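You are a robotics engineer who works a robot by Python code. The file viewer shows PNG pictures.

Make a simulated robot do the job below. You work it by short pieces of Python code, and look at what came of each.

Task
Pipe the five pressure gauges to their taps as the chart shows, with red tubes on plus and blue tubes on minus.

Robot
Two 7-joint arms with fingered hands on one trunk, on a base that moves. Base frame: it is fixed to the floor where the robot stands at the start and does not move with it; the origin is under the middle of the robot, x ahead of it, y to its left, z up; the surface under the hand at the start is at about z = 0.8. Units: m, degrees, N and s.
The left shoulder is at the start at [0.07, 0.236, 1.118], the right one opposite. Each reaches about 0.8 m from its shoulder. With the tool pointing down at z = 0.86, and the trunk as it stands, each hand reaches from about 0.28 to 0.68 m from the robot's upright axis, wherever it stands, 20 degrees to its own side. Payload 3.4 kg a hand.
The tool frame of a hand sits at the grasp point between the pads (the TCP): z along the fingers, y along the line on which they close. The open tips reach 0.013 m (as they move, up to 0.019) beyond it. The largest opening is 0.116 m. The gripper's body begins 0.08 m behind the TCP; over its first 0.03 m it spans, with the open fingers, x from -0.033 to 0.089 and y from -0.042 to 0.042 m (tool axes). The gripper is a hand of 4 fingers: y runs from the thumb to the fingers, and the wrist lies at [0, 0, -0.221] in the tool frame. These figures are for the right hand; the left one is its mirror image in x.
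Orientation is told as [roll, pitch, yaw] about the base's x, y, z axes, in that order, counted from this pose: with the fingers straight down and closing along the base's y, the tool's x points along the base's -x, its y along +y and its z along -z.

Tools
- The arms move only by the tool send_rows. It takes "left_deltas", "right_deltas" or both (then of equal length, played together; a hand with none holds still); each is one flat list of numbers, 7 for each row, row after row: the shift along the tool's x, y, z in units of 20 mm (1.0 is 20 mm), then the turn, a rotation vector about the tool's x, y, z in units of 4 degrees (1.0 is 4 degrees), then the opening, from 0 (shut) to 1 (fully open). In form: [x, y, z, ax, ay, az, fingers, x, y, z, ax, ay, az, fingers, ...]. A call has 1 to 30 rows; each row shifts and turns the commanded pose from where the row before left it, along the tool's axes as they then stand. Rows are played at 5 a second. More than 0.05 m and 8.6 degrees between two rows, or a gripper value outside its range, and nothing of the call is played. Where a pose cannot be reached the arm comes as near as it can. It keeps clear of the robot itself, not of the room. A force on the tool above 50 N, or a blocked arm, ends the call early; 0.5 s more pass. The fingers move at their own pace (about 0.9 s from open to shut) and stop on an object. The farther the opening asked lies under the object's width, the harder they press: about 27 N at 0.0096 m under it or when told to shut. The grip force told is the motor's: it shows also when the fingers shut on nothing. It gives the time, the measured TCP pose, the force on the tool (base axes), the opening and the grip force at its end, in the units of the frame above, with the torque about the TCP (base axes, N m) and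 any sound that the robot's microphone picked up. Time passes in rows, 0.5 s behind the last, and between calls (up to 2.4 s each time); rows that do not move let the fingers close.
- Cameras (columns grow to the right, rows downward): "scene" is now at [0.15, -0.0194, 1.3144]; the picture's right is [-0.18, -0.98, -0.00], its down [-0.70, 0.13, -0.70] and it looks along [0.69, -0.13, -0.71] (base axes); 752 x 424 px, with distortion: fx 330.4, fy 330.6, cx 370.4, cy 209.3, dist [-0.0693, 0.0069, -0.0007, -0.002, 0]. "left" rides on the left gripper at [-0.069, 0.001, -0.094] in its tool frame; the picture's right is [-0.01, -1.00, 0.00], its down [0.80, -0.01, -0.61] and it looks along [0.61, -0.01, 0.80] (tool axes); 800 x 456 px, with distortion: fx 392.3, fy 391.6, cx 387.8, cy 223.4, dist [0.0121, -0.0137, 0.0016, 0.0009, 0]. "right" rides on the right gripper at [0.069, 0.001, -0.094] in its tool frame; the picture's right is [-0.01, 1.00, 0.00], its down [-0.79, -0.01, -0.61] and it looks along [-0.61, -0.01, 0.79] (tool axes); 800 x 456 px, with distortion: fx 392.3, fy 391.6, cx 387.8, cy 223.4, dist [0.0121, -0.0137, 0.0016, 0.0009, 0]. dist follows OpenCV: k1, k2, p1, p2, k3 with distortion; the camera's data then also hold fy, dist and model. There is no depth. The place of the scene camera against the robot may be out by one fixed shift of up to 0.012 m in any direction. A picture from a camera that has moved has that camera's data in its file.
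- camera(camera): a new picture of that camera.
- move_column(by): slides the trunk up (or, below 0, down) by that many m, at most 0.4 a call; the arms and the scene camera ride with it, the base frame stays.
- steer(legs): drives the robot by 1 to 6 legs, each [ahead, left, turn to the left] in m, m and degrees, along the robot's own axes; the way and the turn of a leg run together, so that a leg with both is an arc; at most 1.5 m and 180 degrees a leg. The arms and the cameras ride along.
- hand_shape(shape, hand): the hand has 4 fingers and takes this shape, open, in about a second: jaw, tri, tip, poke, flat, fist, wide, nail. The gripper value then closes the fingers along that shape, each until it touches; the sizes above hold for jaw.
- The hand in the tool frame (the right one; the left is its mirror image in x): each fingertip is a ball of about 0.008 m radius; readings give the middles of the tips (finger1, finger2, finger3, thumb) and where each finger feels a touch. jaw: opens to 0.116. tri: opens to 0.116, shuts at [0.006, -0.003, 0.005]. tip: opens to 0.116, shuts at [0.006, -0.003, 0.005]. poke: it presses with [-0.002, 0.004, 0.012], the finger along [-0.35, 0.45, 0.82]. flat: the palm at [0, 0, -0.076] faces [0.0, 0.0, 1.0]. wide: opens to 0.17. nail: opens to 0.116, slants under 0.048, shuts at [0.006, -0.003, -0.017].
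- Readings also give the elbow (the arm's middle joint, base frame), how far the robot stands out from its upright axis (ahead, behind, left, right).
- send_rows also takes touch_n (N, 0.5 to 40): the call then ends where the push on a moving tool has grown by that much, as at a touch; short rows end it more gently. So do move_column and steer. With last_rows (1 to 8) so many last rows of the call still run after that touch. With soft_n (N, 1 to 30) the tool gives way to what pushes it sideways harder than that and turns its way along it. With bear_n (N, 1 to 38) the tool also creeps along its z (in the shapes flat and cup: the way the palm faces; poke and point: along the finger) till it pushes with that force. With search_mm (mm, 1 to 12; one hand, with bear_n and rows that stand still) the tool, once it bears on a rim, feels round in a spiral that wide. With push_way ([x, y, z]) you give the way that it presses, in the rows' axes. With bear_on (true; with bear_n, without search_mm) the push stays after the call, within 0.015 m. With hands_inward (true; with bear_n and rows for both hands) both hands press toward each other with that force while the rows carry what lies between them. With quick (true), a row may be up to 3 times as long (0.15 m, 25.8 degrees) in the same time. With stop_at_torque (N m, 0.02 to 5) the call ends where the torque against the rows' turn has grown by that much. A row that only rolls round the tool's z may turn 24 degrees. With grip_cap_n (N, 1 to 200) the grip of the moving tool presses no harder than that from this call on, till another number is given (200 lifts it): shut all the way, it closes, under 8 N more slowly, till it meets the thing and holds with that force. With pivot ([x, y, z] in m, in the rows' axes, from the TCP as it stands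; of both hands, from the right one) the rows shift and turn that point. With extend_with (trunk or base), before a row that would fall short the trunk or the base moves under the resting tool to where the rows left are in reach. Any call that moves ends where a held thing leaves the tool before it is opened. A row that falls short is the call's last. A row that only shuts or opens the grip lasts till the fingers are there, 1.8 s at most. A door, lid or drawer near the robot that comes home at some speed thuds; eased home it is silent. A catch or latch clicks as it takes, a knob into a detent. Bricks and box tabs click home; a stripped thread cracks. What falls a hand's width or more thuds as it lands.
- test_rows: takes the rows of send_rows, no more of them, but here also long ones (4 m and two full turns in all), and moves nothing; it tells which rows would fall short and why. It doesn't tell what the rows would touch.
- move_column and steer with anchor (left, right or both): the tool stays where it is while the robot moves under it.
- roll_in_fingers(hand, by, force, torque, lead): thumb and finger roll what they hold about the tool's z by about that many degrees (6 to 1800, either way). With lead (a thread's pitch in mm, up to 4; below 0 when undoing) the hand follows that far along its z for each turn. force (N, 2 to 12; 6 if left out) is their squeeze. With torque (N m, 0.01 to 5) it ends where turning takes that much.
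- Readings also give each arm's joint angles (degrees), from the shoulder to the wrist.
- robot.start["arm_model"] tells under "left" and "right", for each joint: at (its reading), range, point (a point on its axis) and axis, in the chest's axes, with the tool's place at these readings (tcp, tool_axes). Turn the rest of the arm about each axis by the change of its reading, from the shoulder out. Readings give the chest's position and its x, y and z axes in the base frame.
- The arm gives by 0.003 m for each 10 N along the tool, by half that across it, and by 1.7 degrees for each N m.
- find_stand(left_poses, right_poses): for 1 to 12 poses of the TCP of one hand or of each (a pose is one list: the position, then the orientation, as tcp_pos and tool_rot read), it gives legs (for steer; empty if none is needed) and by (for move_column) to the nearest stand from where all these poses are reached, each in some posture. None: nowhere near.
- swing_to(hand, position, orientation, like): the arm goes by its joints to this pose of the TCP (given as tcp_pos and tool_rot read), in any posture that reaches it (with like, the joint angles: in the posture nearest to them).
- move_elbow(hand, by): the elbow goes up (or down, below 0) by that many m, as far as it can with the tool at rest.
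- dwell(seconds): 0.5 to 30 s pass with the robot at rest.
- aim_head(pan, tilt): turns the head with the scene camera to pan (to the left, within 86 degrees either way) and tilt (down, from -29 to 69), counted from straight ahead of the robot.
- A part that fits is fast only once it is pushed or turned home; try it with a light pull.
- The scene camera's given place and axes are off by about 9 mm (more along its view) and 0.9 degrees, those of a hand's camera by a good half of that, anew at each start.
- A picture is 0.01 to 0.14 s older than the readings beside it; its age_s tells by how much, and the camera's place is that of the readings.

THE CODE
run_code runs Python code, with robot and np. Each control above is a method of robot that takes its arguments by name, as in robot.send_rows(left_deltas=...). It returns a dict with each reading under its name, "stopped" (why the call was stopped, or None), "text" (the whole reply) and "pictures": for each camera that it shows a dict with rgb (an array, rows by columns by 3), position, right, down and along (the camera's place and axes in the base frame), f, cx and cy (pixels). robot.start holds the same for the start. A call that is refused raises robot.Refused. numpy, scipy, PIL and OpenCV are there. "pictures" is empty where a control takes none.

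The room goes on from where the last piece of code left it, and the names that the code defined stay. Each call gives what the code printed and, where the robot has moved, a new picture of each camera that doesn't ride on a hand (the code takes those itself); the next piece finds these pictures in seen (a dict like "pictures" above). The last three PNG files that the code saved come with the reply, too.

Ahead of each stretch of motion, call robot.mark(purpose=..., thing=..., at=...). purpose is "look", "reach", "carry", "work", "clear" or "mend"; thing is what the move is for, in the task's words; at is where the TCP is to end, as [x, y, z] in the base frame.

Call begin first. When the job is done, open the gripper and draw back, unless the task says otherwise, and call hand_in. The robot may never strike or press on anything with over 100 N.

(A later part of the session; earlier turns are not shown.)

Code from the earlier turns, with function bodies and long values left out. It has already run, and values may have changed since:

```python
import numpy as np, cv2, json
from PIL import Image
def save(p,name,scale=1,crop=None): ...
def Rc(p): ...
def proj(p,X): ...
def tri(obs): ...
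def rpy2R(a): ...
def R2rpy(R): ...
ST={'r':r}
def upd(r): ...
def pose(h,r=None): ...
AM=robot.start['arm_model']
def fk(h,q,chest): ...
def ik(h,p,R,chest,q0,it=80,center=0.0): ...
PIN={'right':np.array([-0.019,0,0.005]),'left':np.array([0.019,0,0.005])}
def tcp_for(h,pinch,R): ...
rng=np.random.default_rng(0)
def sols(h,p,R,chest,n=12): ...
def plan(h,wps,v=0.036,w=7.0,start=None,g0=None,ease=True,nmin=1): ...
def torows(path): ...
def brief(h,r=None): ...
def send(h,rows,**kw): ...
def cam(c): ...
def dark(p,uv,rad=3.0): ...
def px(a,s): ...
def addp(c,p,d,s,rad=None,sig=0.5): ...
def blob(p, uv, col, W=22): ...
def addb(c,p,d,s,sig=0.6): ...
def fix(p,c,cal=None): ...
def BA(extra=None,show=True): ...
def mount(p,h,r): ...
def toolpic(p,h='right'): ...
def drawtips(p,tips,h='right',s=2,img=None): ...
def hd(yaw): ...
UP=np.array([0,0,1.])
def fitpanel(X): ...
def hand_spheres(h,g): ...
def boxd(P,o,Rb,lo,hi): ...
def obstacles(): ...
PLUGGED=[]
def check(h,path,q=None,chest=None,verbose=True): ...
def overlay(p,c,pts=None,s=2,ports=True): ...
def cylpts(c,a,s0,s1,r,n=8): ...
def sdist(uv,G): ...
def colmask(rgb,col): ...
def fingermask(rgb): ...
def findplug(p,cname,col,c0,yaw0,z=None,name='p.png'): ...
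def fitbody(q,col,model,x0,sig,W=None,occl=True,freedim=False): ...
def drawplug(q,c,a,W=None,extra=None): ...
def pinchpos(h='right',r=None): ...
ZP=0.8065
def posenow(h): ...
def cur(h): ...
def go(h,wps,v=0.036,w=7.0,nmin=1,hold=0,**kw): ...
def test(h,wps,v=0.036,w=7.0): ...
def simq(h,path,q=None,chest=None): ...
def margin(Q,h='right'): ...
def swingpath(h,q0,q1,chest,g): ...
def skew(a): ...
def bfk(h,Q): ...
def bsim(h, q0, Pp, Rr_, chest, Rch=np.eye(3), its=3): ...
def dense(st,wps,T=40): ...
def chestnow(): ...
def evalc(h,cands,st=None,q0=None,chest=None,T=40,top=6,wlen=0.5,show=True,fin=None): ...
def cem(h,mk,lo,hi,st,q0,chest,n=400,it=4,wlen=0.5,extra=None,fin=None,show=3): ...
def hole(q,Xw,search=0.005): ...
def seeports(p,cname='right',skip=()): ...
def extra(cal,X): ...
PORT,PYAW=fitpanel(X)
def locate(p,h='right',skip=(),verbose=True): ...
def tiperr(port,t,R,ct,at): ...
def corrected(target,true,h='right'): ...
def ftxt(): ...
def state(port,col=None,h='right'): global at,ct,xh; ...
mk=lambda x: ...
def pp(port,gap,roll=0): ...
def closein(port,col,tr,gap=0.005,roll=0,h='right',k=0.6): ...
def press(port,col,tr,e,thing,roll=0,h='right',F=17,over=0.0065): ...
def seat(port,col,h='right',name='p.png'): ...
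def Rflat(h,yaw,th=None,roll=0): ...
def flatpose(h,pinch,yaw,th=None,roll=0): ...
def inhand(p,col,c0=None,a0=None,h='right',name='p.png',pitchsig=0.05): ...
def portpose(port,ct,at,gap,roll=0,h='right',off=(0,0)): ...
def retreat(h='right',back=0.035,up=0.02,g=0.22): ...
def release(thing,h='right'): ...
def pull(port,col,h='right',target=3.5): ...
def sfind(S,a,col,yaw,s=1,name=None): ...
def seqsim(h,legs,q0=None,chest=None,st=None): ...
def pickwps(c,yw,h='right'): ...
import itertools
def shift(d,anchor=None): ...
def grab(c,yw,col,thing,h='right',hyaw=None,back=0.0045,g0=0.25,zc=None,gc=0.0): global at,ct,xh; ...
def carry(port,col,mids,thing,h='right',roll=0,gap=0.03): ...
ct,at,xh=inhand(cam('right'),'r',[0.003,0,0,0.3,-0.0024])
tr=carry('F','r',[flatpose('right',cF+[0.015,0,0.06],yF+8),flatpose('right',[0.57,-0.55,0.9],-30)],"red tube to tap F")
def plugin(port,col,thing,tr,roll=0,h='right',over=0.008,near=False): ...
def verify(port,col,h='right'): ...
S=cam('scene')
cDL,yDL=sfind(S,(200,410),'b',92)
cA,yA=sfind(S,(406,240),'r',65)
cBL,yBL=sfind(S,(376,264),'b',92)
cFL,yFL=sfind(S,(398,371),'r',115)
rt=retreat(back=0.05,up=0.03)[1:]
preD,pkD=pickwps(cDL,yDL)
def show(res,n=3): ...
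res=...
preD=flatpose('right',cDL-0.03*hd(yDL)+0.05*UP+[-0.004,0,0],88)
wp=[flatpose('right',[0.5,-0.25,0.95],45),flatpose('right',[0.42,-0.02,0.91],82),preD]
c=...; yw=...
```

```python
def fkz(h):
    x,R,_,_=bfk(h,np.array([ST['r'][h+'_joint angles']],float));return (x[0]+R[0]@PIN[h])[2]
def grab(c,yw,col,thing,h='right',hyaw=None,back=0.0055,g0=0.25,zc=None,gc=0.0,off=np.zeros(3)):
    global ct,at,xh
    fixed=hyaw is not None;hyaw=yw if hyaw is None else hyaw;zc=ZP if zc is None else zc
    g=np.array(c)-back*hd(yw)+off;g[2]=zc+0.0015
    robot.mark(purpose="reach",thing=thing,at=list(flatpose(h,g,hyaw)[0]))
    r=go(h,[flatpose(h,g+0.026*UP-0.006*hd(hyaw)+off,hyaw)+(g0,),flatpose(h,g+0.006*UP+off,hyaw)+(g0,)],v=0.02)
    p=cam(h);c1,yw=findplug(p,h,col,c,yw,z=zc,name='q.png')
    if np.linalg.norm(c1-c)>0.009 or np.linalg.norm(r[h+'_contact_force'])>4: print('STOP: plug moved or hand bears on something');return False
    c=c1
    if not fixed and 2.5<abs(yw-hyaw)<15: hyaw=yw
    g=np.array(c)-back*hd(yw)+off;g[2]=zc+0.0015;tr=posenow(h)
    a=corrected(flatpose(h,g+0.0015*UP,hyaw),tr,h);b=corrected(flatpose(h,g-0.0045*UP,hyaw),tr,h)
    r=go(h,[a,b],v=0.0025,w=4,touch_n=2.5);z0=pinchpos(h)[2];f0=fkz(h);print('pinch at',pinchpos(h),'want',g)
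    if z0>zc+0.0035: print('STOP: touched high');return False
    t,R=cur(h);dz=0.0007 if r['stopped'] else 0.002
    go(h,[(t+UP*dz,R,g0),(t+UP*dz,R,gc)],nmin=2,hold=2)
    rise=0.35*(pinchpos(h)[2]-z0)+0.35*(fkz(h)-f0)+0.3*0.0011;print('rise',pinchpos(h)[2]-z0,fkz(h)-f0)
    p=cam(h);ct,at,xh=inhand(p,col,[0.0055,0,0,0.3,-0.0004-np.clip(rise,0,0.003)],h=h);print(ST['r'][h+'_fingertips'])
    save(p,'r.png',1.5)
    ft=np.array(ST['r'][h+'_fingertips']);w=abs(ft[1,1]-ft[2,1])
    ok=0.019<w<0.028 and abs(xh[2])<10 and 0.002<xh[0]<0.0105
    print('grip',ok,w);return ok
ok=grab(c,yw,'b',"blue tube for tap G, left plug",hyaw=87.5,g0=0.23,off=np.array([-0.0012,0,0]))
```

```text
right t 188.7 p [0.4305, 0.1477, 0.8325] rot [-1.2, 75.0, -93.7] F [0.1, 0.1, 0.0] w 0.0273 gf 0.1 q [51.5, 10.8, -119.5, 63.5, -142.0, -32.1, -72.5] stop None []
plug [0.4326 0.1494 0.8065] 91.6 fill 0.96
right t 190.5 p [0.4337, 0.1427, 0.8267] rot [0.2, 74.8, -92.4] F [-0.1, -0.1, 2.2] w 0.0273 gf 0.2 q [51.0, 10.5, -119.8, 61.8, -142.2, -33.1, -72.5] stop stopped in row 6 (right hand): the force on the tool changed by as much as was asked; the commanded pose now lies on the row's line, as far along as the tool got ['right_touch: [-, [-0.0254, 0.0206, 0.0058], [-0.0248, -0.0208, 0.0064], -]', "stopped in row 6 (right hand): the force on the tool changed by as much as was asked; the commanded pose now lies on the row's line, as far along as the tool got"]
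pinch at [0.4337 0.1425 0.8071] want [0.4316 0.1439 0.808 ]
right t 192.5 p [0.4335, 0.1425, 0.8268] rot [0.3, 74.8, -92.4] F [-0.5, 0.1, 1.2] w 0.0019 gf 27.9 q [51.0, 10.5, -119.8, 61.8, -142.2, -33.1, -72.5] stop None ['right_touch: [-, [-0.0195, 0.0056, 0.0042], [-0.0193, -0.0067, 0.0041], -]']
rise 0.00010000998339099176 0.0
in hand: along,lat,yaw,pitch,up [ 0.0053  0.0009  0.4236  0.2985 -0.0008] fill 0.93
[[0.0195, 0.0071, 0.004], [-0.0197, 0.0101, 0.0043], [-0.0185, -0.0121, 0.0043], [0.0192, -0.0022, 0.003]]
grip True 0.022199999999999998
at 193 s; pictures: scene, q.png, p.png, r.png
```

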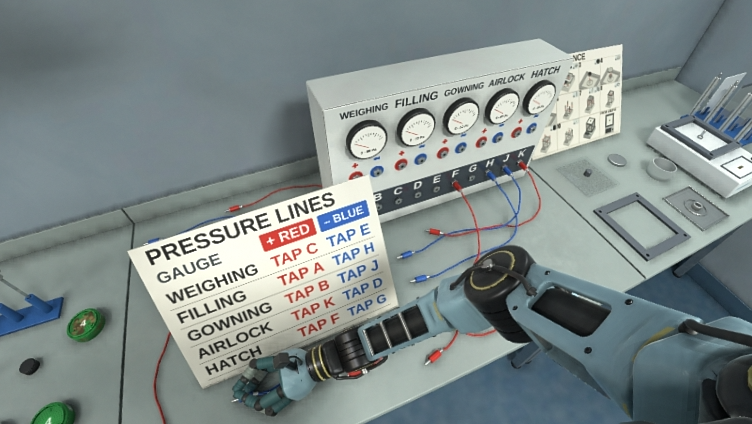

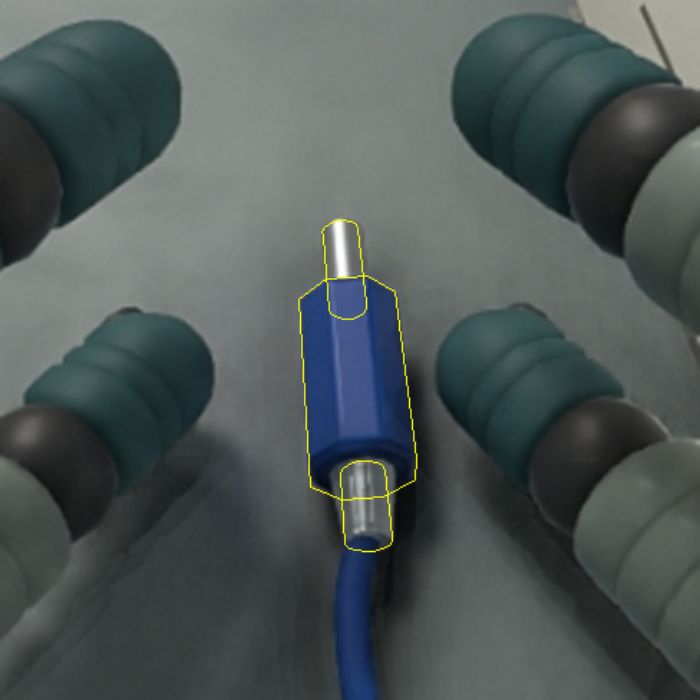

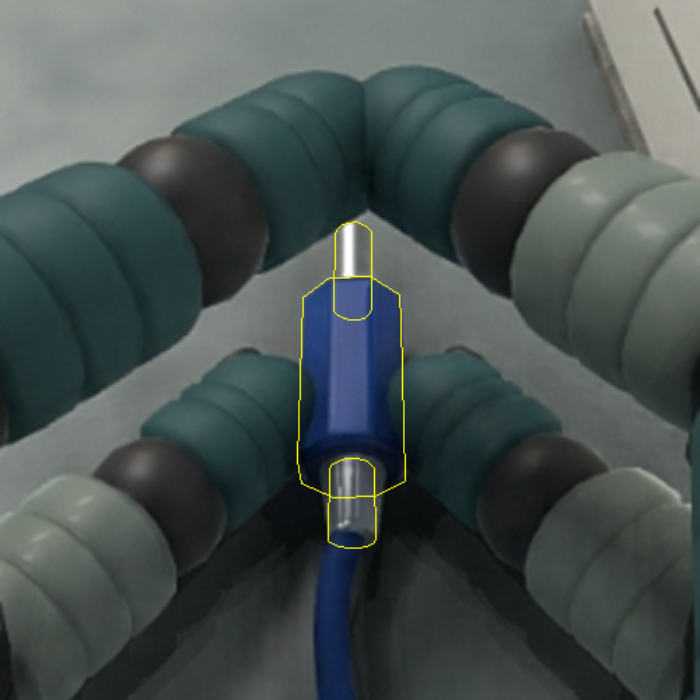

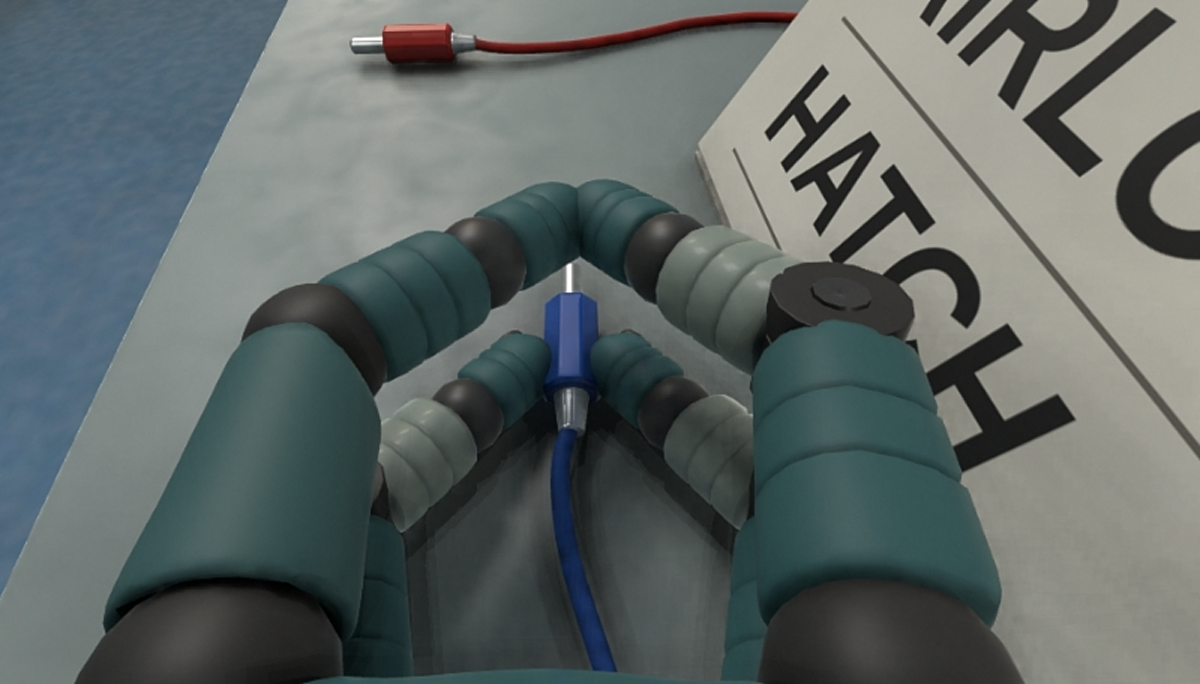

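```python
t,R=cur('right')
for th2,yw2 in [(60,40),(45,40),(45,10),(60,60)]:
  for d in ([0.03,-0.23,0],):
    leg1=[(t+[-0.002,0,0.02],R),flatpose('right',[0.43,0.06,0.96],80,70),flatpose('right',[0.45,-0.13,1.11],65,th2),flatpose('right',[0.48,-0.33,1.17],yw2,th2)]
    leg2=[flatpose('right',[0.55,-0.68,1.07],10,55),flatpose('right',[0.62,-0.58,0.94],3,70),pp('G',0.03),pp('G',-0.0133)]
    print(th2,yw2)
    for a in seqsim('right',[('rows',leg1),('ride',np.array(d)),('rows',leg2)]): print('   ',a)
```

```text
60 40
    (0, 'j3', 0.4251, 61, [81, 119, -82, 114, -164, -56, 17])
    (0, 'j5', 0.4813, 49, [168, 147, -147, 125, -164, 23, -93])
45 40
    (2, 'j3', 0.0002, 25, [147, 114, -127, 127, -80, 74, -109])
    (0, 'j3', 0.4815, 14, [168, 147, -147, 125, -164, 23, -93])
45 10
    (0, 'j3', 0.0249, 31, [147, 115, -127, 142, -107, 75, -68])
    (0, 'j3', 0.4816, 14, [168, 147, -147, 125, -164, 23, -93])
60 60
    (0, 'j3', 0.4021, 60, [101, 106, -98, 97, -164, -76, 12])
    (0, 'j5', 0.4812, 49, [168, 147, -147, 125, -164, 23, -93])
at 193 s; pictures: none, as the robot has not moved
```

```python
def score(h,Q,E,L,EL=None):
    rg=np.array(AM[h]['range']);M=np.minimum(Q-rg[:,0],rg[:,1]-Q)
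    m35=np.minimum(np.minimum(M[...,2],M[...,4])+6,(M[...,2]+M[...,4])/2);Mg=np.minimum(M[...,[0,1,3,5,6]].min(-1),m35)
    sp=np.abs(np.diff(Q,axis=1)).max((1,2))*Q.shape[1]/np.maximum(L,1)
    return Mg,sp
def bseq(h,mk,Xs,q0=None,chest=None,st=None):
    q0=np.array(ST['r'][h+'_joint angles']) if q0 is None else q0;c0,Rch=chestnow();c0=c0 if chest is None else chest;st0=st or cur(h)
    LG=[mk(x) for x in Xs];N=len(Xs);Q=np.tile(q0,(N,1)).astype(float);CH=np.tile(c0,(N,1)).astype(float);STs=[st0]*N
    mg=np.full(N,99.);er=np.zeros(N);spd=np.zeros(N);Lt=np.zeros(N);elz=np.full(N,9.);qs=[]
    for j in range(len(LG[0])):
        kind=LG[0][j][0]
        if kind=='ride':
            D=np.array([l[j][1] for l in LG]);CH=CH+D;STs=[(s[0]+d,s[1]) for s,d in zip(STs,D)];Lt+=np.linalg.norm(D,axis=1)/0.036;continue
        if kind=='anchor':
            D=np.array([l[j][1] for l in LG]);T=8;Dn=[(s[0]-np.outer(np.arange(1,T+1)/T,d),np.tile(s[1],(T,1,1)),np.linalg.norm(d)/0.036) for s,d in zip(STs,D)]
        else:
            T=max(8,int(dense(STs[0],LG[0][j][1],2)[2]*1.8));Dn=[dense(s,l[j][1],T) for s,l in zip(STs,LG)]
        L=np.array([d[2] for d in Dn]);Qp,E,EL=bsim(h,Q,np.array([d[0] for d in Dn]),np.array([d[1] for d in Dn]),CH,Rch)
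        Mg,sp=score(h,Qp,E,L);mg=np.minimum(mg,Mg[:,(2 if j==0 else 0):].min(1));er=np.maximum(er,E.max(1));Lt+=L;elz=np.minimum(elz,EL[...,2].min(1))
        if kind=='rows': spd=np.maximum(spd,sp);STs=[l[j][1][-1][:2] for l in LG]
        else: CH=CH+D
        Q=Qp[:,-1];qs.append(Q)
    sc=np.minimum(mg,18)-3000*np.maximum(er-0.001,0)-0.4*np.maximum(spd-16,0)-0.35*Lt-300*np.maximum(0.93-elz,0)
    return sc,mg,er,spd,Lt,qs
def opt(h,mk,lo,hi,n=160,it=4,pen=None,**kw):
    lo=np.array(lo,float);hi=np.array(hi,float);Xs=rng.uniform(lo,hi,(n,len(lo)))
    for k in range(it):
        sc,mg,er,spd,Lt,qs=bseq(h,mk,Xs,**kw)
        if pen: sc=sc-np.array([pen(x) for x in Xs])
        o=np.argsort(-sc);el=Xs[o[:max(6,n//14)]]
        if k<it-1: Xs=np.vstack([el,np.clip(el[rng.integers(0,len(el),n-len(el))]+rng.normal(0,1,(n-len(el),len(lo)))*(hi-lo)*0.18*0.6**k,lo,hi)])
    i=o[0];print('score',sc[i].round(1),'marg',mg[i].round(0),'err',er[i].round(4),'spd',spd[i].round(0),'len',Lt[i].round(0),'x',Xs[i].round(3));print('  ',[list(map(int,q[i])) for q in qs])
    return Xs[i]
t,R=cur('right')
mk=lambda x:[('rows',[(t+[-0.002,0,0.02],R),flatpose('right',[0.43,0.04,0.95],x[0],x[1]),flatpose('right',[0.46,x[2],x[3]],x[4],x[5])]),('ride',np.array([x[6],-0.23,0])),
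  ('rows',[flatpose('right',[0.56,x[7],x[8]],x[9],x[10]),flatpose('right',[0.63,-0.58,0.93],x[11],70),pp('G',0.03),pp('G',-0.0133)])]
xb=opt('right',mk,[60,45,-0.2,1.03,30,35,0,-0.76,0.98,-30,35,-15],[95,75,-0.08,1.1,90,75,0.04,-0.7,1.05,40,75,15])
```

```text
score -1.9 marg 13.0 err 0.0 spd 18.0 len 41.0 x [ 72.538  47.448  -0.139   1.052  81.879  41.719   0.     -0.7     1.035 -21.897  69.88   -6.748]
   [[82, 76, -94, 125, -70, 48, -134], [46, 41, -88, 67, -52, -34, -136]]
at 193 s; pictures: none, as the robot has not moved
```

```python
legs=mk(xb)
if test('right',legs[0][1]):
    robot.mark(purpose="carry",thing="blue tube to tap G",at=list(pp('G',0.03)[0]))
    go('right',legs[0][1]);shift([0.0,-0.23,0])
    S=cam('scene');save(S,'s.png',2)
    mk2=lambda x:[('rows',[flatpose('right',[0.56,x[0],x[1]],x[2],x[3]),flatpose('right',[0.63,-0.58,0.93],x[4],70),pp('G',0.03),pp('G',-0.0133)])]
    xb2=opt('right',mk2,[-0.76,0.98,-30,35,-15],[-0.71,1.06,40,75,15])
    test('right',mk2(xb2)[0][1][:-1])
```

```text
clear {'table': (0.001, 0, 14), 'chart': (0.003, 0, 17), 'chartbase': (0.005, 0, 17)} ikerr 0.0001 q [  81.   77.  -93.  126.  -70.   48. -134.]
12 ['every row is in reach']
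right t 195.9 p [0.4622, -0.1267, 1.0673] rot [0.7, 41.6, -97.8] F [-0.2, -0.1, -0.4] w 0.0019 gf 27.5 q [79.3, 76.0, -91.2, 127.2, -73.0, 47.8, -132.1] stop None ['right_touch: [-, [-0.019, 0.0063, 0.0039], [-0.0194, -0.0063, 0.0033], -]']
steer None
base [0.0694, -0.2175, -0.3] chest [0.0714, -0.2179, 1.2963]
right t 198.1 p [0.4619, -0.3471, 1.0674] rot [0.4, 41.2, -97.8] F [-1.0, 0.6, -0.1] w 0.0019 gf 26.7 q [79.4, 75.6, -91.2, 127.2, -73.2, 48.0, -131.5] stop None ['right_touch: [-, [-0.0195, 0.0062, 0.004], [-0.0189, -0.0072, 0.0041], -]']
score 11.1 marg 19.0 err 0.0003 spd 16.0 len 20.0 x [-0.71   1.06  12.423 46.693 14.303]
   [[54, 41, -102, 67, -48, -38, -129]]
clear {'plugH': (0.037, 26, 14)} ikerr 0.0002 q [  54.   49. -105.   80.  -48.  -46. -132.]
27 ['every row is in reach']
at 199 s; pictures: scene, s.png
```

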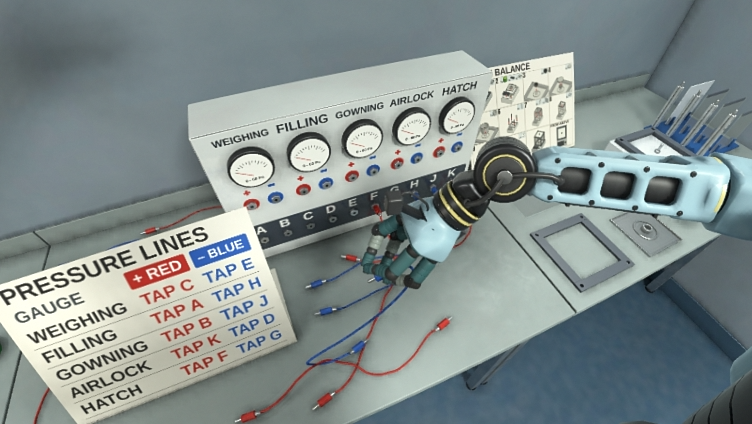

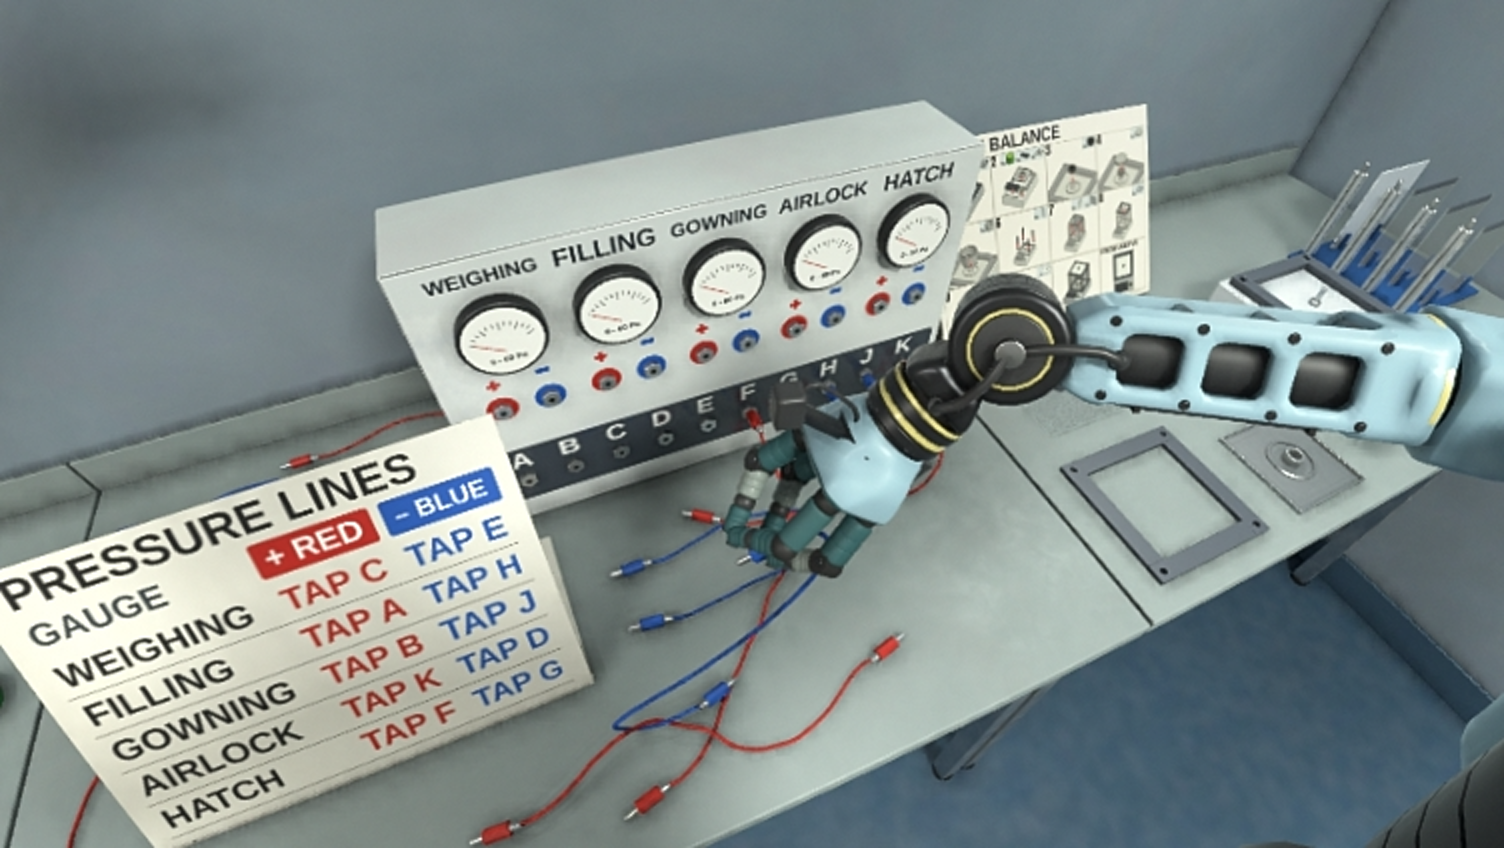

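```python
go('right',mk2(xb2)[0][1][:-1])
p,tr,e=state('G','b');Image.fromarray(overlay(p,'right',s=1.5)).save('r.png')
S=cam('scene');save(S,'s.png',4,(200,170,560,424))
```

```text
right t 205.4 p [0.6823, -0.5089, 0.8945] rot [1.2, 74.6, -176.6] F [-0.1, 0.4, -0.2] w 0.0019 gf 26.8 q [48.0, 48.9, -96.3, 79.5, -50.7, -42.7, -135.6] stop None ['right_touch: [-, [-0.0186, 0.0063, 0.0041], [-0.0197, -0.0073, 0.0036], -]']
in hand: along,lat,yaw,pitch,up [ 0.0056  0.0003  0.4921  0.3128 -0.0008] fill 0.98
locate ['E'] shift mm [ 0.1 -0.1 -0. ] rot [-0. -0. -0.] res px 0.0
gap,lat,up [30.1 -0.9 -0.2] ang [0.4 0.1] F [-0.1, 0.4, -0.2] T [0.03, -0.02, 0.01]
at 205 s; pictures: scene, p.png, r.png, s.png
```

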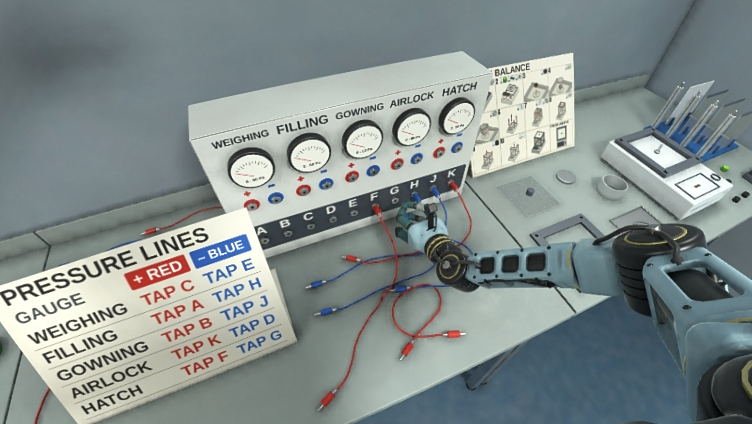

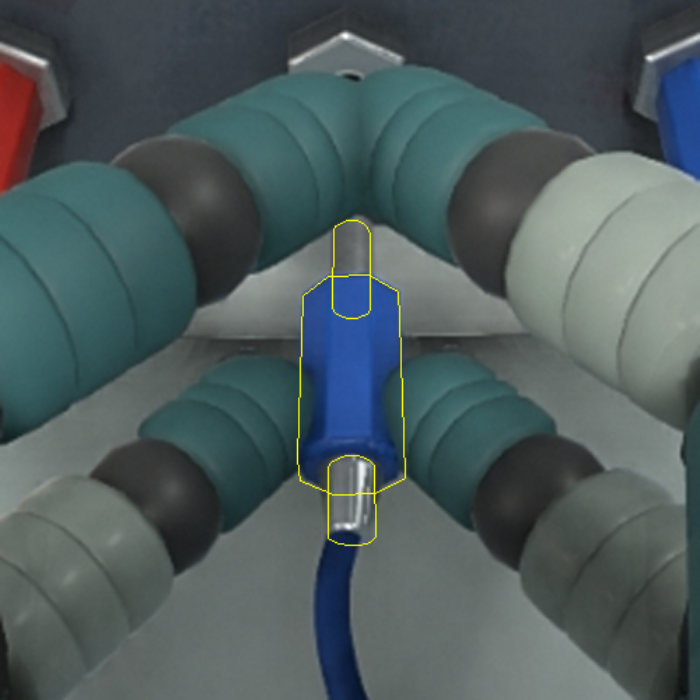

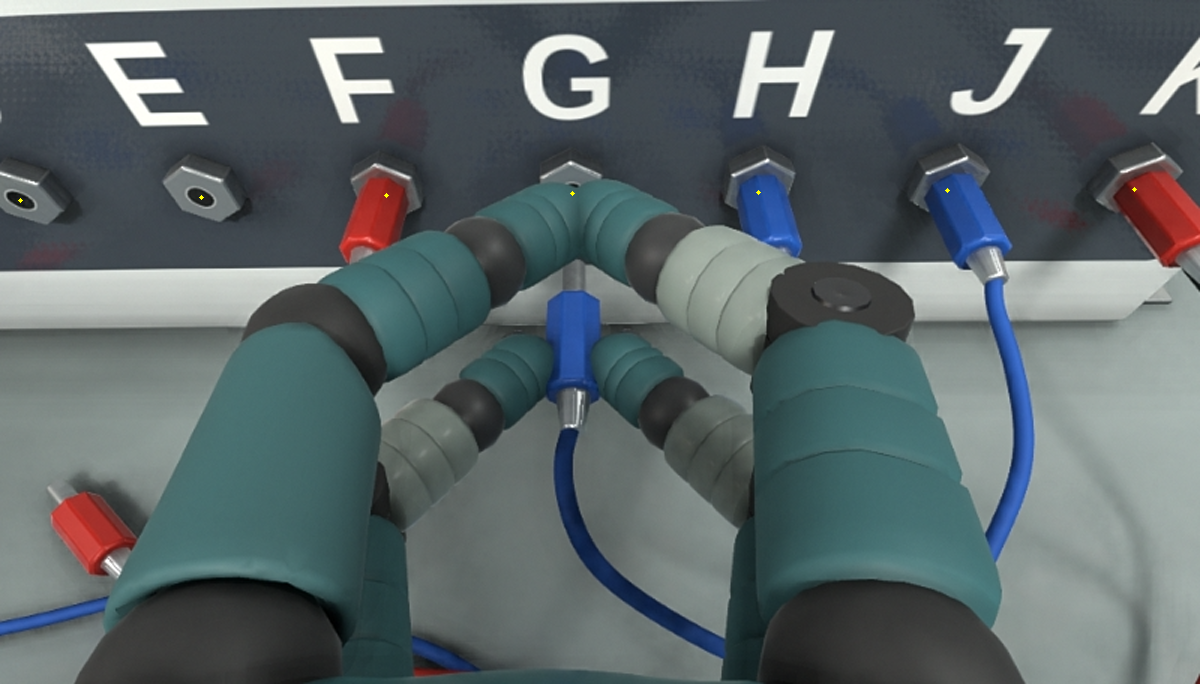

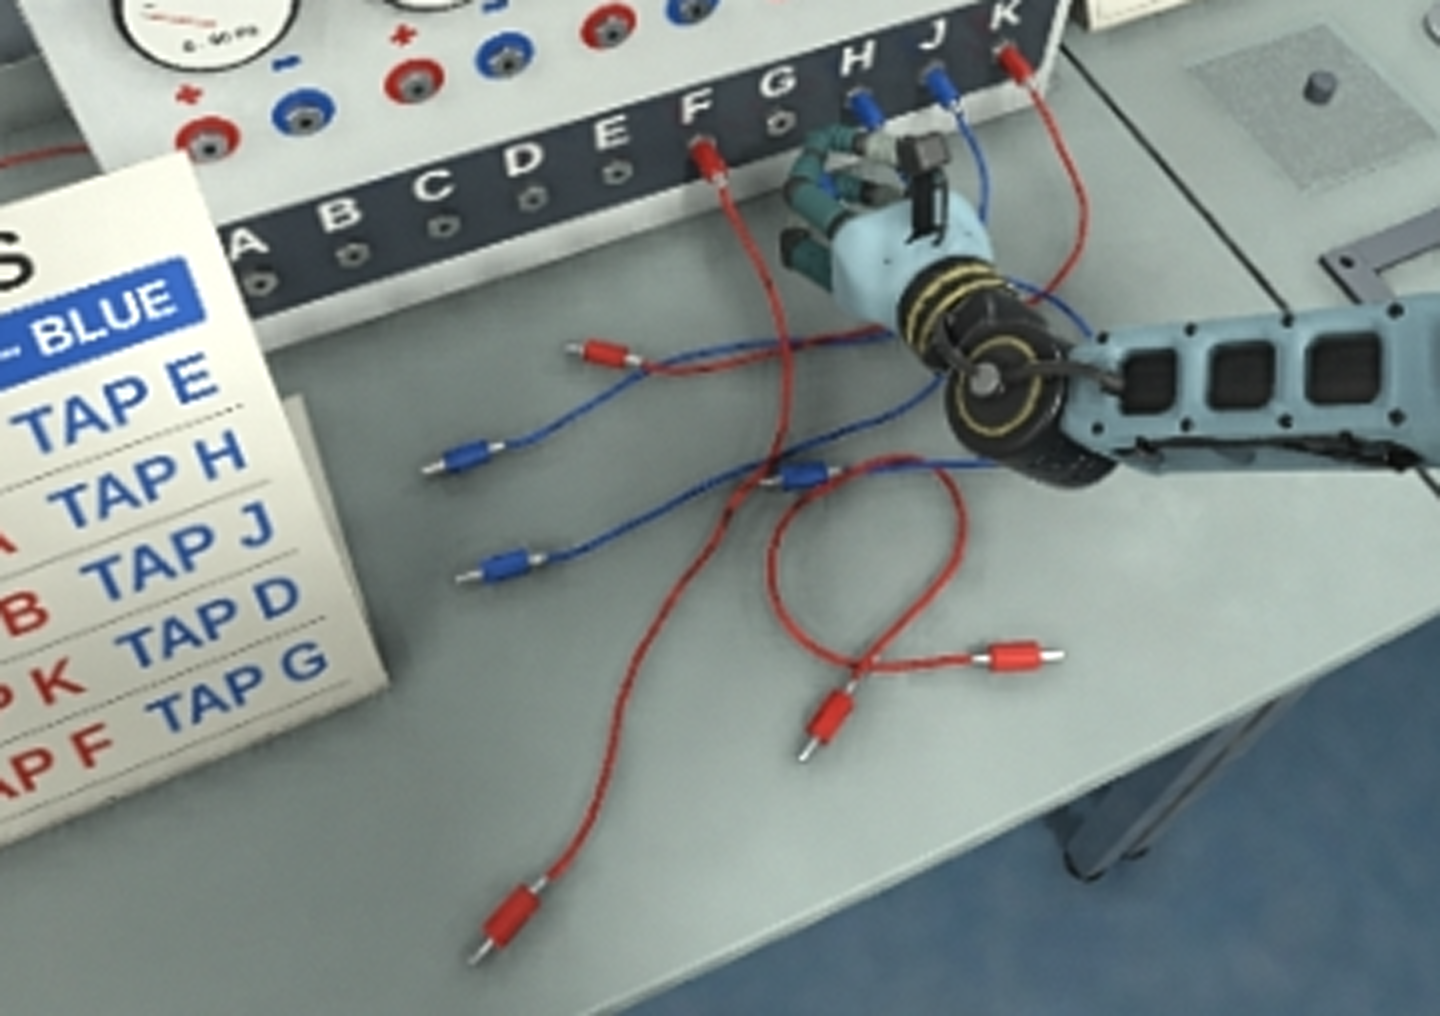

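```python
ct,at,xh=inhand(cam('right'),'b',xh);
ok=plugin('G','b',"blue tube into tap G",tr)
```

```text
in hand: along,lat,yaw,pitch,up [ 0.0056  0.0003  0.4908  0.3272 -0.0008] fill 0.98
right t 207.5 p [0.7075, -0.5062, 0.8957] rot [1.0, 74.5, -177.3] F [0.4, -0.1, -0.3] w 0.0019 gf 27.3 q [49.2, 45.1, -95.3, 73.7, -49.7, -40.0, -135.4] stop None ['right_touch: [-, [-0.0191, 0.0065, 0.0046], [-0.0195, -0.0075, 0.0039], -]']
in hand: along,lat,yaw,pitch,up [ 0.0058  0.0003  0.4921  0.3446 -0.0008] fill 0.98
locate ['E'] shift mm [-0.3  1.1  0.8] rot [ 0.02 -0.    0.01] res px 0.05
gap,lat,up [4.5 0.2 0.3] ang [-0.1  0.1] F [0.4, -0.1, -0.3] T [0.0, 0.01, 0.0]
right t 210.2 p [0.727, -0.5061, 0.8941] rot [1.1, 74.1, -177.1] F [-12.4, 1.1, 1.3] w 0.0019 gf 27.3 q [50.4, 41.4, -94.8, 67.2, -50.0, -36.4, -134.0] stop None ['right_touch: [-, [-0.0179, 0.006, 0.0024], [-0.0186, -0.0068, 0.004], -]']
['heard: snap']
body to nut mm -0.3 fill 0.99 F [-12.4, 1.1, 1.3] T [0.01, 0.24, 0.0]
right t 211.4 p [0.7264, -0.5073, 0.8945] rot [1.0, 74.6, -177.2] F [2.3, 1.2, 0.3] w 0.0018 gf 27.1 q [50.0, 42.3, -94.7, 68.6, -50.4, -37.5, -134.0] stop None ['right_touch: [-, [-0.0196, 0.0065, 0.0037], [-0.0184, -0.0074, 0.0038], -]']
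[]
body to nut mm -0.2 fill 0.99 F [2.3, 1.2, 0.3] T [0.05, -0.04, 0.01]
OK G
at 211 s; pictures: scene, p.png
```

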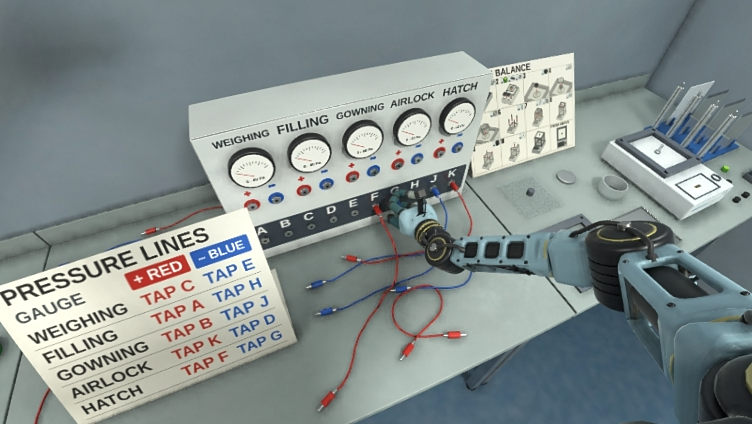

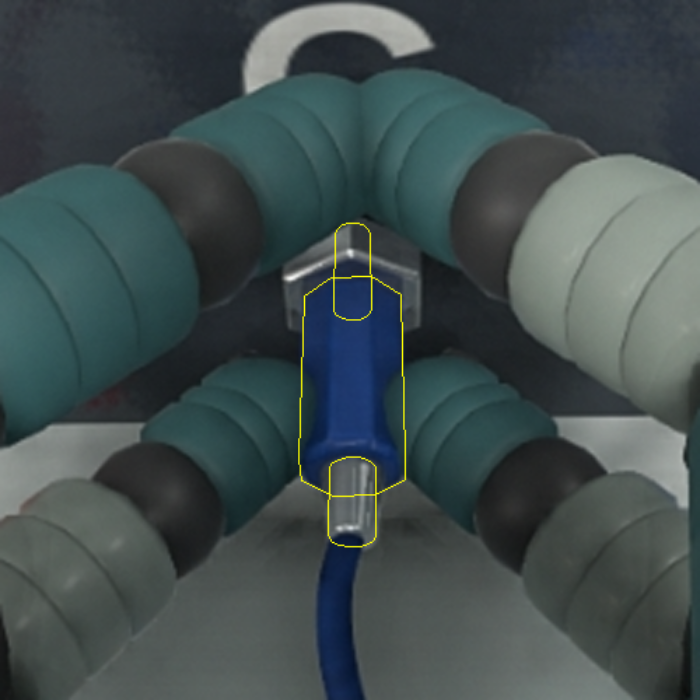

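```python
release("blue tube in tap G")
go('right',retreat(back=0.06,up=0.05)[1:])
def topview(p,cname,x0=0.3,x1=0.76,y0=-0.8,y1=-0.05,res=0.0005,z=0.803,n=1):
    q=fix(p,cname);ys=np.arange(y1,y0,-res);xs=np.arange(x1,x0,-res);G=np.stack([np.repeat(xs,len(ys)),np.tile(ys,len(xs)),np.full(len(xs)*len(ys),z)],1)
    c=(G-q['position'])@Rc(q);u=c[:,0]/c[:,2];v=c[:,1]/c[:,2];r2=u*u+v*v;k=q['dist'];f=1+k[0]*r2+k[1]*r2*r2
    U=(u*f+2*k[2]*u*v+k[3]*(r2+2*u*u))*q['f']+q['cx'];V=(v*f+k[2]*(r2+2*v*v)+2*k[3]*u*v)*q['fy']+q['cy'];U[(c[:,2]<0.02)|(r2>3)]=-10
    im=cv2.remap(q['rgb'],U.reshape(len(xs),-1).astype(np.float32),V.reshape(len(xs),-1).astype(np.float32),cv2.INTER_CUBIC)
    for x in np.arange(np.ceil(x0*10)/10,x1,0.1):
        j=int((x1-x)/res);cv2.line(im,(0,j),(14,j),(255,255,0),1);cv2.putText(im,'%.1f'%x,(16,j+5),0,0.5,(255,255,0),1)
        for y in np.arange(np.ceil(y0*10)/10,y1,0.1): cv2.drawMarker(im,(int((y1-y)/res),j),(255,255,0),0,7,1)
    for y in np.arange(np.ceil(y0*10)/10,y1,0.1): cv2.putText(im,'%.1f'%y,(int((y1-y)/res)-18,im.shape[0]-6),0,0.5,(255,255,0),1)
    return im
def scene(n=4):
    ps=[cam('scene') for i in range(n)];S=dict(ps[-1]);S['rgb']=np.mean([p['rgb'] for p in ps],0).round().astype(np.uint8);return S
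S=scene();Image.fromarray(topview(S,'scene')).save('s.png');save(cam('right'),'r.png',1.5)
```

```text
right t 212.6 p [0.7235, -0.5052, 0.894] rot [0.9, 74.7, -177.4] F [0.5, -0.2, -0.9] w 0.0258 gf 0.2 q [49.9, 42.3, -94.7, 68.7, -50.4, -37.6, -134.1] stop None []
right t 214.0 p [0.6671, -0.5101, 0.9438] rot [0.8, 74.7, -177.5] F [0.0, -0.3, 0.1] w 0.0295 gf 0.0 q [50.6, 57.8, -95.0, 94.7, -42.4, -44.9, -145.8] stop None []
at 214 s; pictures: scene, s.png, r.png
```

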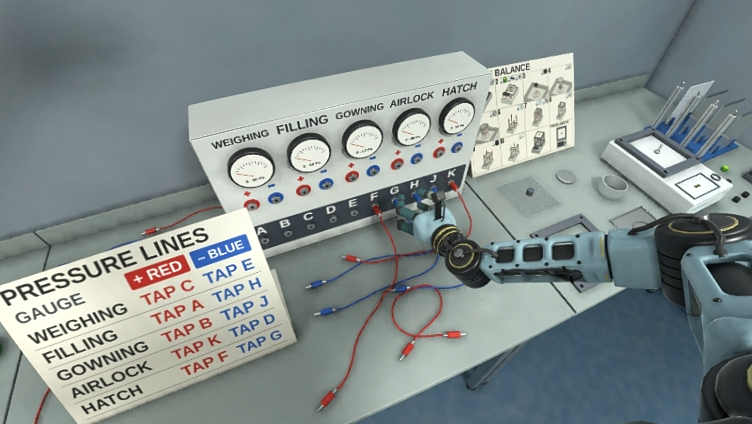

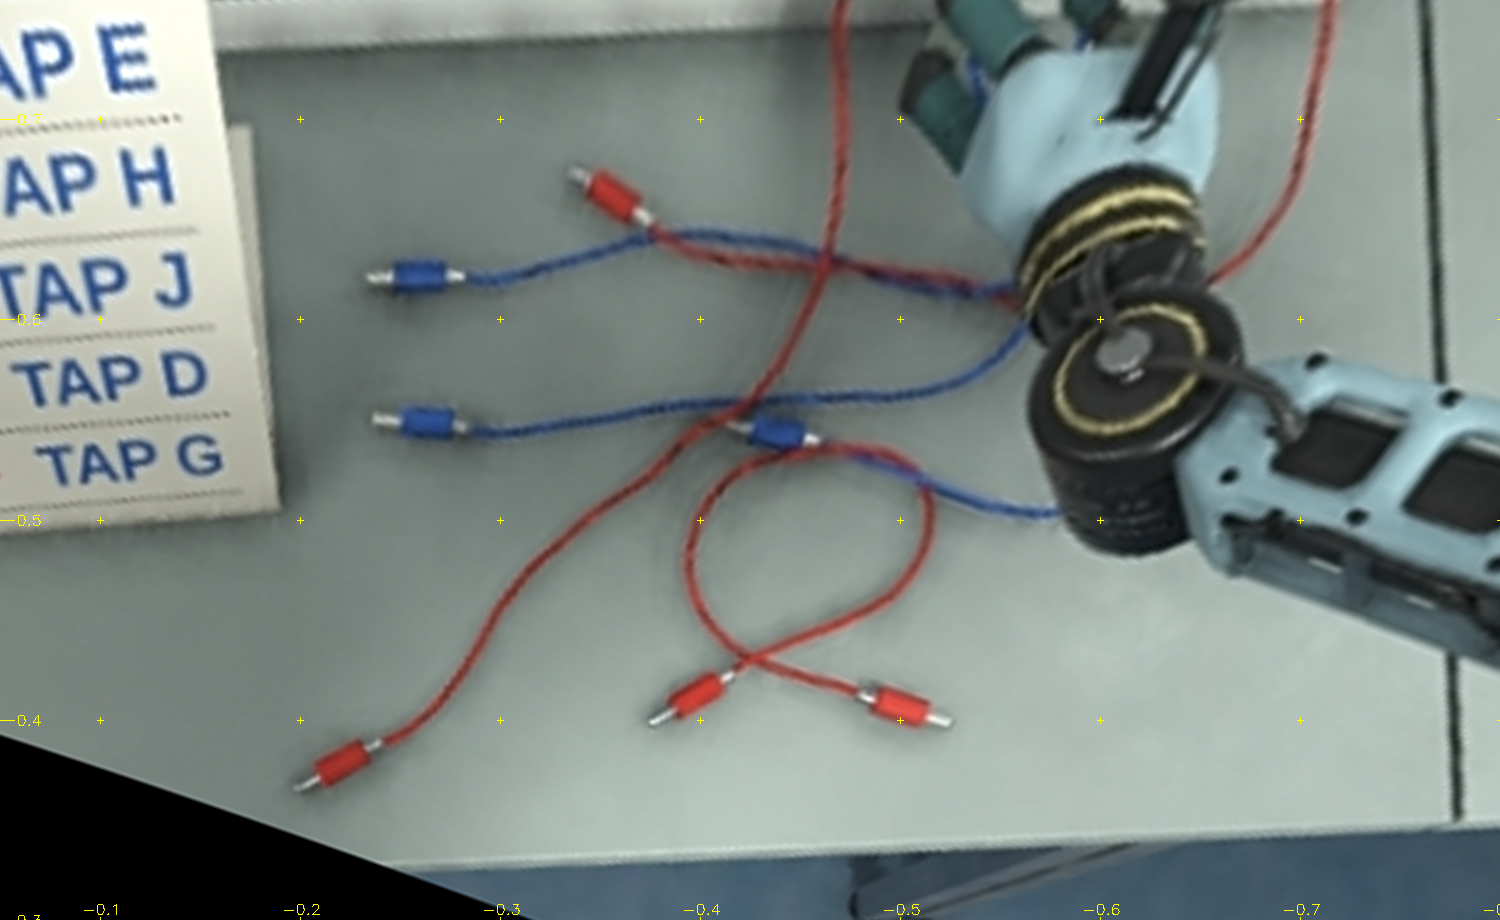

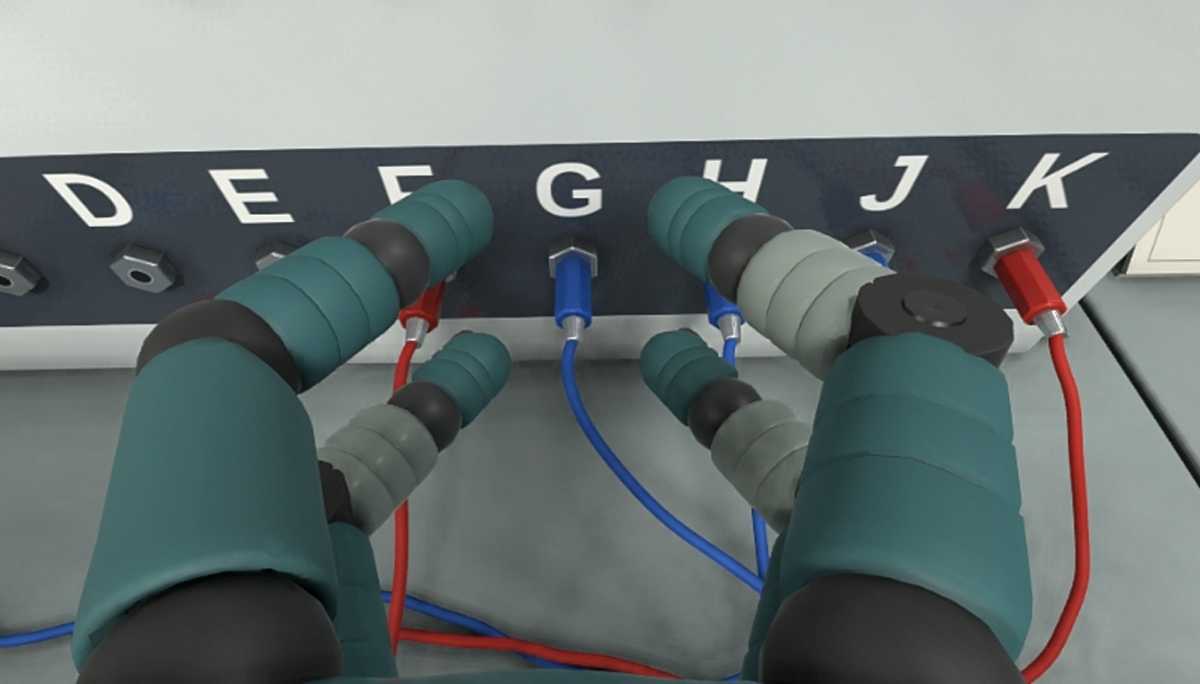

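```python
def tfind(S,c,col,yaw,name=None): return findplug(S,'scene',col,np.array([c[0],c[1],ZP]),yaw,name=name)
cFL,yFL=tfind(S,(0.378,-0.22),'r',118);cA,yA=tfind(S,(0.66,-0.357),'r',57);cBL,yBL=tfind(S,(0.62,-0.26),'b',90)
pr,pk=pickwps(cFL,yFL)
mk=lambda x:[('anchor',x[:3]),('rows',[flatpose('right',[x[3],x[4],0.93],x[5],x[6]),pr,pk]),('rows',[flatpose('right',cFL+[0.01,-0.01,0.06],yFL-8),flatpose('right',[0.52,-0.38,x[7]],x[8],x[9]),flatpose('right',[0.63,-0.57,1.01],x[10],72),pp('U8',0.03),pp('U8',-0.0133)])]
xb=opt('right',mk,[-0.05,-0.15,-0.1,0.45,-0.45,30,50,0.96,30,50,-10],[0.1,0.1,0.1,0.6,-0.3,90,80,1.02,90,80,25],pen=lambda x:2*(np.abs(x[:3])>0.005).any())
x0=xb.copy();x0[:3]=0;print([np.round(a,3) for a in bseq('right',mk,[x0])[:4]])
```

```text
plug [ 0.3776 -0.2206  0.8065] 119.5 fill 0.97
plug [ 0.6587 -0.3567  0.8065] 56.6 fill 0.96
plug [ 0.6198 -0.2598  0.8065] 90.8 fill 0.88
score -9.2 marg 7.0 err 0.0 spd 16.0 len 41.0 x [ 0.1   -0.076  0.037  0.599 -0.432 38.798 77.026  1.018 57.367 78.388 11.26 ]
   [[40, 52, -99, 105, -47, -64, -149], [54, 4, -143, 59, -152, -53, -70], [50, 69, -95, 105, -44, -44, -144]]
[array([-16.383]), array([3.476]), array([0.003]), array([15.608])]
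at 214 s; pictures: none, as the robot has not moved
```

```python
def holdpose(port,gap,roll=0): return portpose(port,PIN['right']+Rflat('right',0).T@np.array([0.0055,0,-0.001]),Rflat('right',0).T@np.array([1.,0,0]),gap,roll)
cD2=np.array([0.543,-0.438,ZP]);cCL=np.array([0.547,-0.263,ZP])
for chest in ([0.07,-0.218,1.15],[0.12,-0.218,1.15],[0.12,-0.218,1.2],[0.12,-0.218,1.1]):
    chest=np.array(chest);pr,pk=pickwps(cFL,yFL)
    q,e,pts=ik('right',pr[0],pr[1],chest,[17,27,-35,86,102,-77,-2]);print(chest,q.round(0),round(e,4),pts[3].round(2));st=pr
    for cc,yy,port in [(cFL,yFL,'U8'),(cA,yA,'U6'),(cBL,yBL,'U5'),(cD2,78,'U9'),(cCL,86,'U3')]:
        pr,pk=pickwps(cc,yy)
        o=seqsim('right',[('rows',[pr,pk]),('rows',[flatpose('right',cc+0.08*UP,yy-10),holdpose(port,0.03),holdpose(port,-0.0133)]),('rows',[holdpose(port,0.05)])],q0=q,chest=chest,st=st)
        print('  ',port,o[0],o[1]);q=o[2][4];st=holdpose(port,0.05)
```

```text
[ 0.07  -0.218  1.15 ] [ 17.  32. -33.  98. 111. -88.   6.] 0.0 [ 0.23 -0.58  0.93]
   U8 (26, 'j6', 0.0, 7, [15, 27, -37, 92, 106, -85, 0]) (8, 'j4', 0.0, 23, [19, 49, -7, 97, 37, -34, 104])
   U6 (28, 'j4', 0.0003, 35, [21, 34, -29, 76, 115, -41, 6]) (25, 'j4', 0.0001, 40, [21, 37, -14, 107, 14, -45, 117])
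   U5 (21, 'j4', 0.0, 28, [43, 18, -41, 44, 117, -75, -9]) (21, 'j4', 0.0, 21, [25, 31, -21, 109, 4, -51, 123])
   U9 (0, 'j1', 0.1371, 51, [-66, 133, 14, 80, 46, 68, 116]) (0, 'j1', 0.0853, 26, [-45, 123, 9, 90, 129, 22, 81])
   U3 (0, 'j1', 0.1723, 14, [-66, 147, 21, 87, 59, 57, 111]) (0, 'j1', 0.1686, 17, [-66, 146, 52, 112, 164, 65, 26])
[ 0.12  -0.218  1.15 ] [  9.  37. -32. 110. 110. -84.   7.] 0.0 [ 0.25 -0.61  0.93]
   U8 (31, 'j6', 0.0, 8, [7, 32, -37, 103, 105, -81, 1]) (0, 'j4', 0.0022, 28, [3, 59, 0, 109, 33, -31, 118])
   U6 (18, 'j4', 0.0009, 52, [54, 58, -92, 89, 19, 24, 132]) (14, 'j4', 0.0, 23, [18, 58, -23, 119, 9, -44, 143])
   U5 (10, 'j4', 0.0018, 61, [75, 34, -120, 67, 14, 54, 141]) (6, 'j7', 0.0, 19, [39, 58, -49, 121, 1, -53, 158])
   U9 (0, 'j7', 0.118, 57, [89, 64, -142, 88, 21, 57, 126]) (0, 'j3', 0.0198, 11, [93, 87, -108, 102, 2, -12, 172])
   U3 (2, 'j7', 0.0, 8, [76, 48, -122, 93, 17, 38, 131]) (4, 'j4', 0.0001, 29, [32, 30, -44, 118, -10, -67, 143])
[ 0.12  -0.218  1.2  ] [  8.  35. -35. 102. 108. -84.  -1.] 0.0001 [ 0.24 -0.59  0.97]
   U8 (31, 'j6', 0.0, 10, [6, 29, -39, 93, 103, -81, -7]) (0, 'j1', 0.1208, 72, [-66, 101, 39, 105, 152, 25, 33])
   U6 (0, 'j1', 0.2147, 19, [-66, 147, 11, 90, 93, 61, 93]) (0, 'j1', 0.1758, 10, [-50, 143, 8, 115, 162, 53, 64])
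   U5 (0, 'j1', 0.2695, 10, [-66, 147, 22, 77, 56, 63, 112]) (0, 'j1', 0.2376, 10, [-58, 140, 24, 118, 164, 58, 48])
   U9 (0, 'j1', 0.1743, 22, [-66, 135, 7, 85, 53, 70, 103]) (0, 'j1', 0.128, 15, [-43, 124, -2, 98, 127, 35, 83])
   U3 (0, 'j1', 0.2098, 8, [-66, 147, 18, 94, 66, 57, 97]) (0, 'j1', 0.1751, 11, [-66, 147, 46, 119, 164, 74, 33])
[ 0.12  -0.218  1.1  ] [ 11.  38. -30. 117. 113. -84.  15.] 0.0 [ 0.26 -0.61  0.89]
   U8 (27, 'j4', 0.0, 7, [8, 34, -34, 111, 107, -81, 9]) (0, 'j4', 0.0449, 27, [9, 73, -6, 111, 36, -31, 130])
   U6 (15, 'j4', 0.0071, 68, [77, 61, -114, 98, 36, 23, 124]) (12, 'j4', 0.0003, 44, [30, 64, -29, 121, 18, -49, 145])
   U5 (5, 'j7', 0.0004, 47, [35, 33, -43, 76, 121, -65, 3]) (8, 'j4', 0.0, 22, [30, 48, -28, 123, 10, -60, 138])
   U9 (0, 'j1', 0.0188, 52, [-2, 62, -15, 96, 139, -63, -7]) (0, 'j1', 0.0153, 38, [-56, 91, 50, 104, 35, -15, 145])
   U3 (0, 'j1', 0.0076, 37, [21, 48, -43, 101, 123, -49, 7]) (0, 'j4', 0.0001, 36, [35, 25, -38, 120, -5, -73, 135])
at 214 s; pictures: none, as the robot has not moved
```

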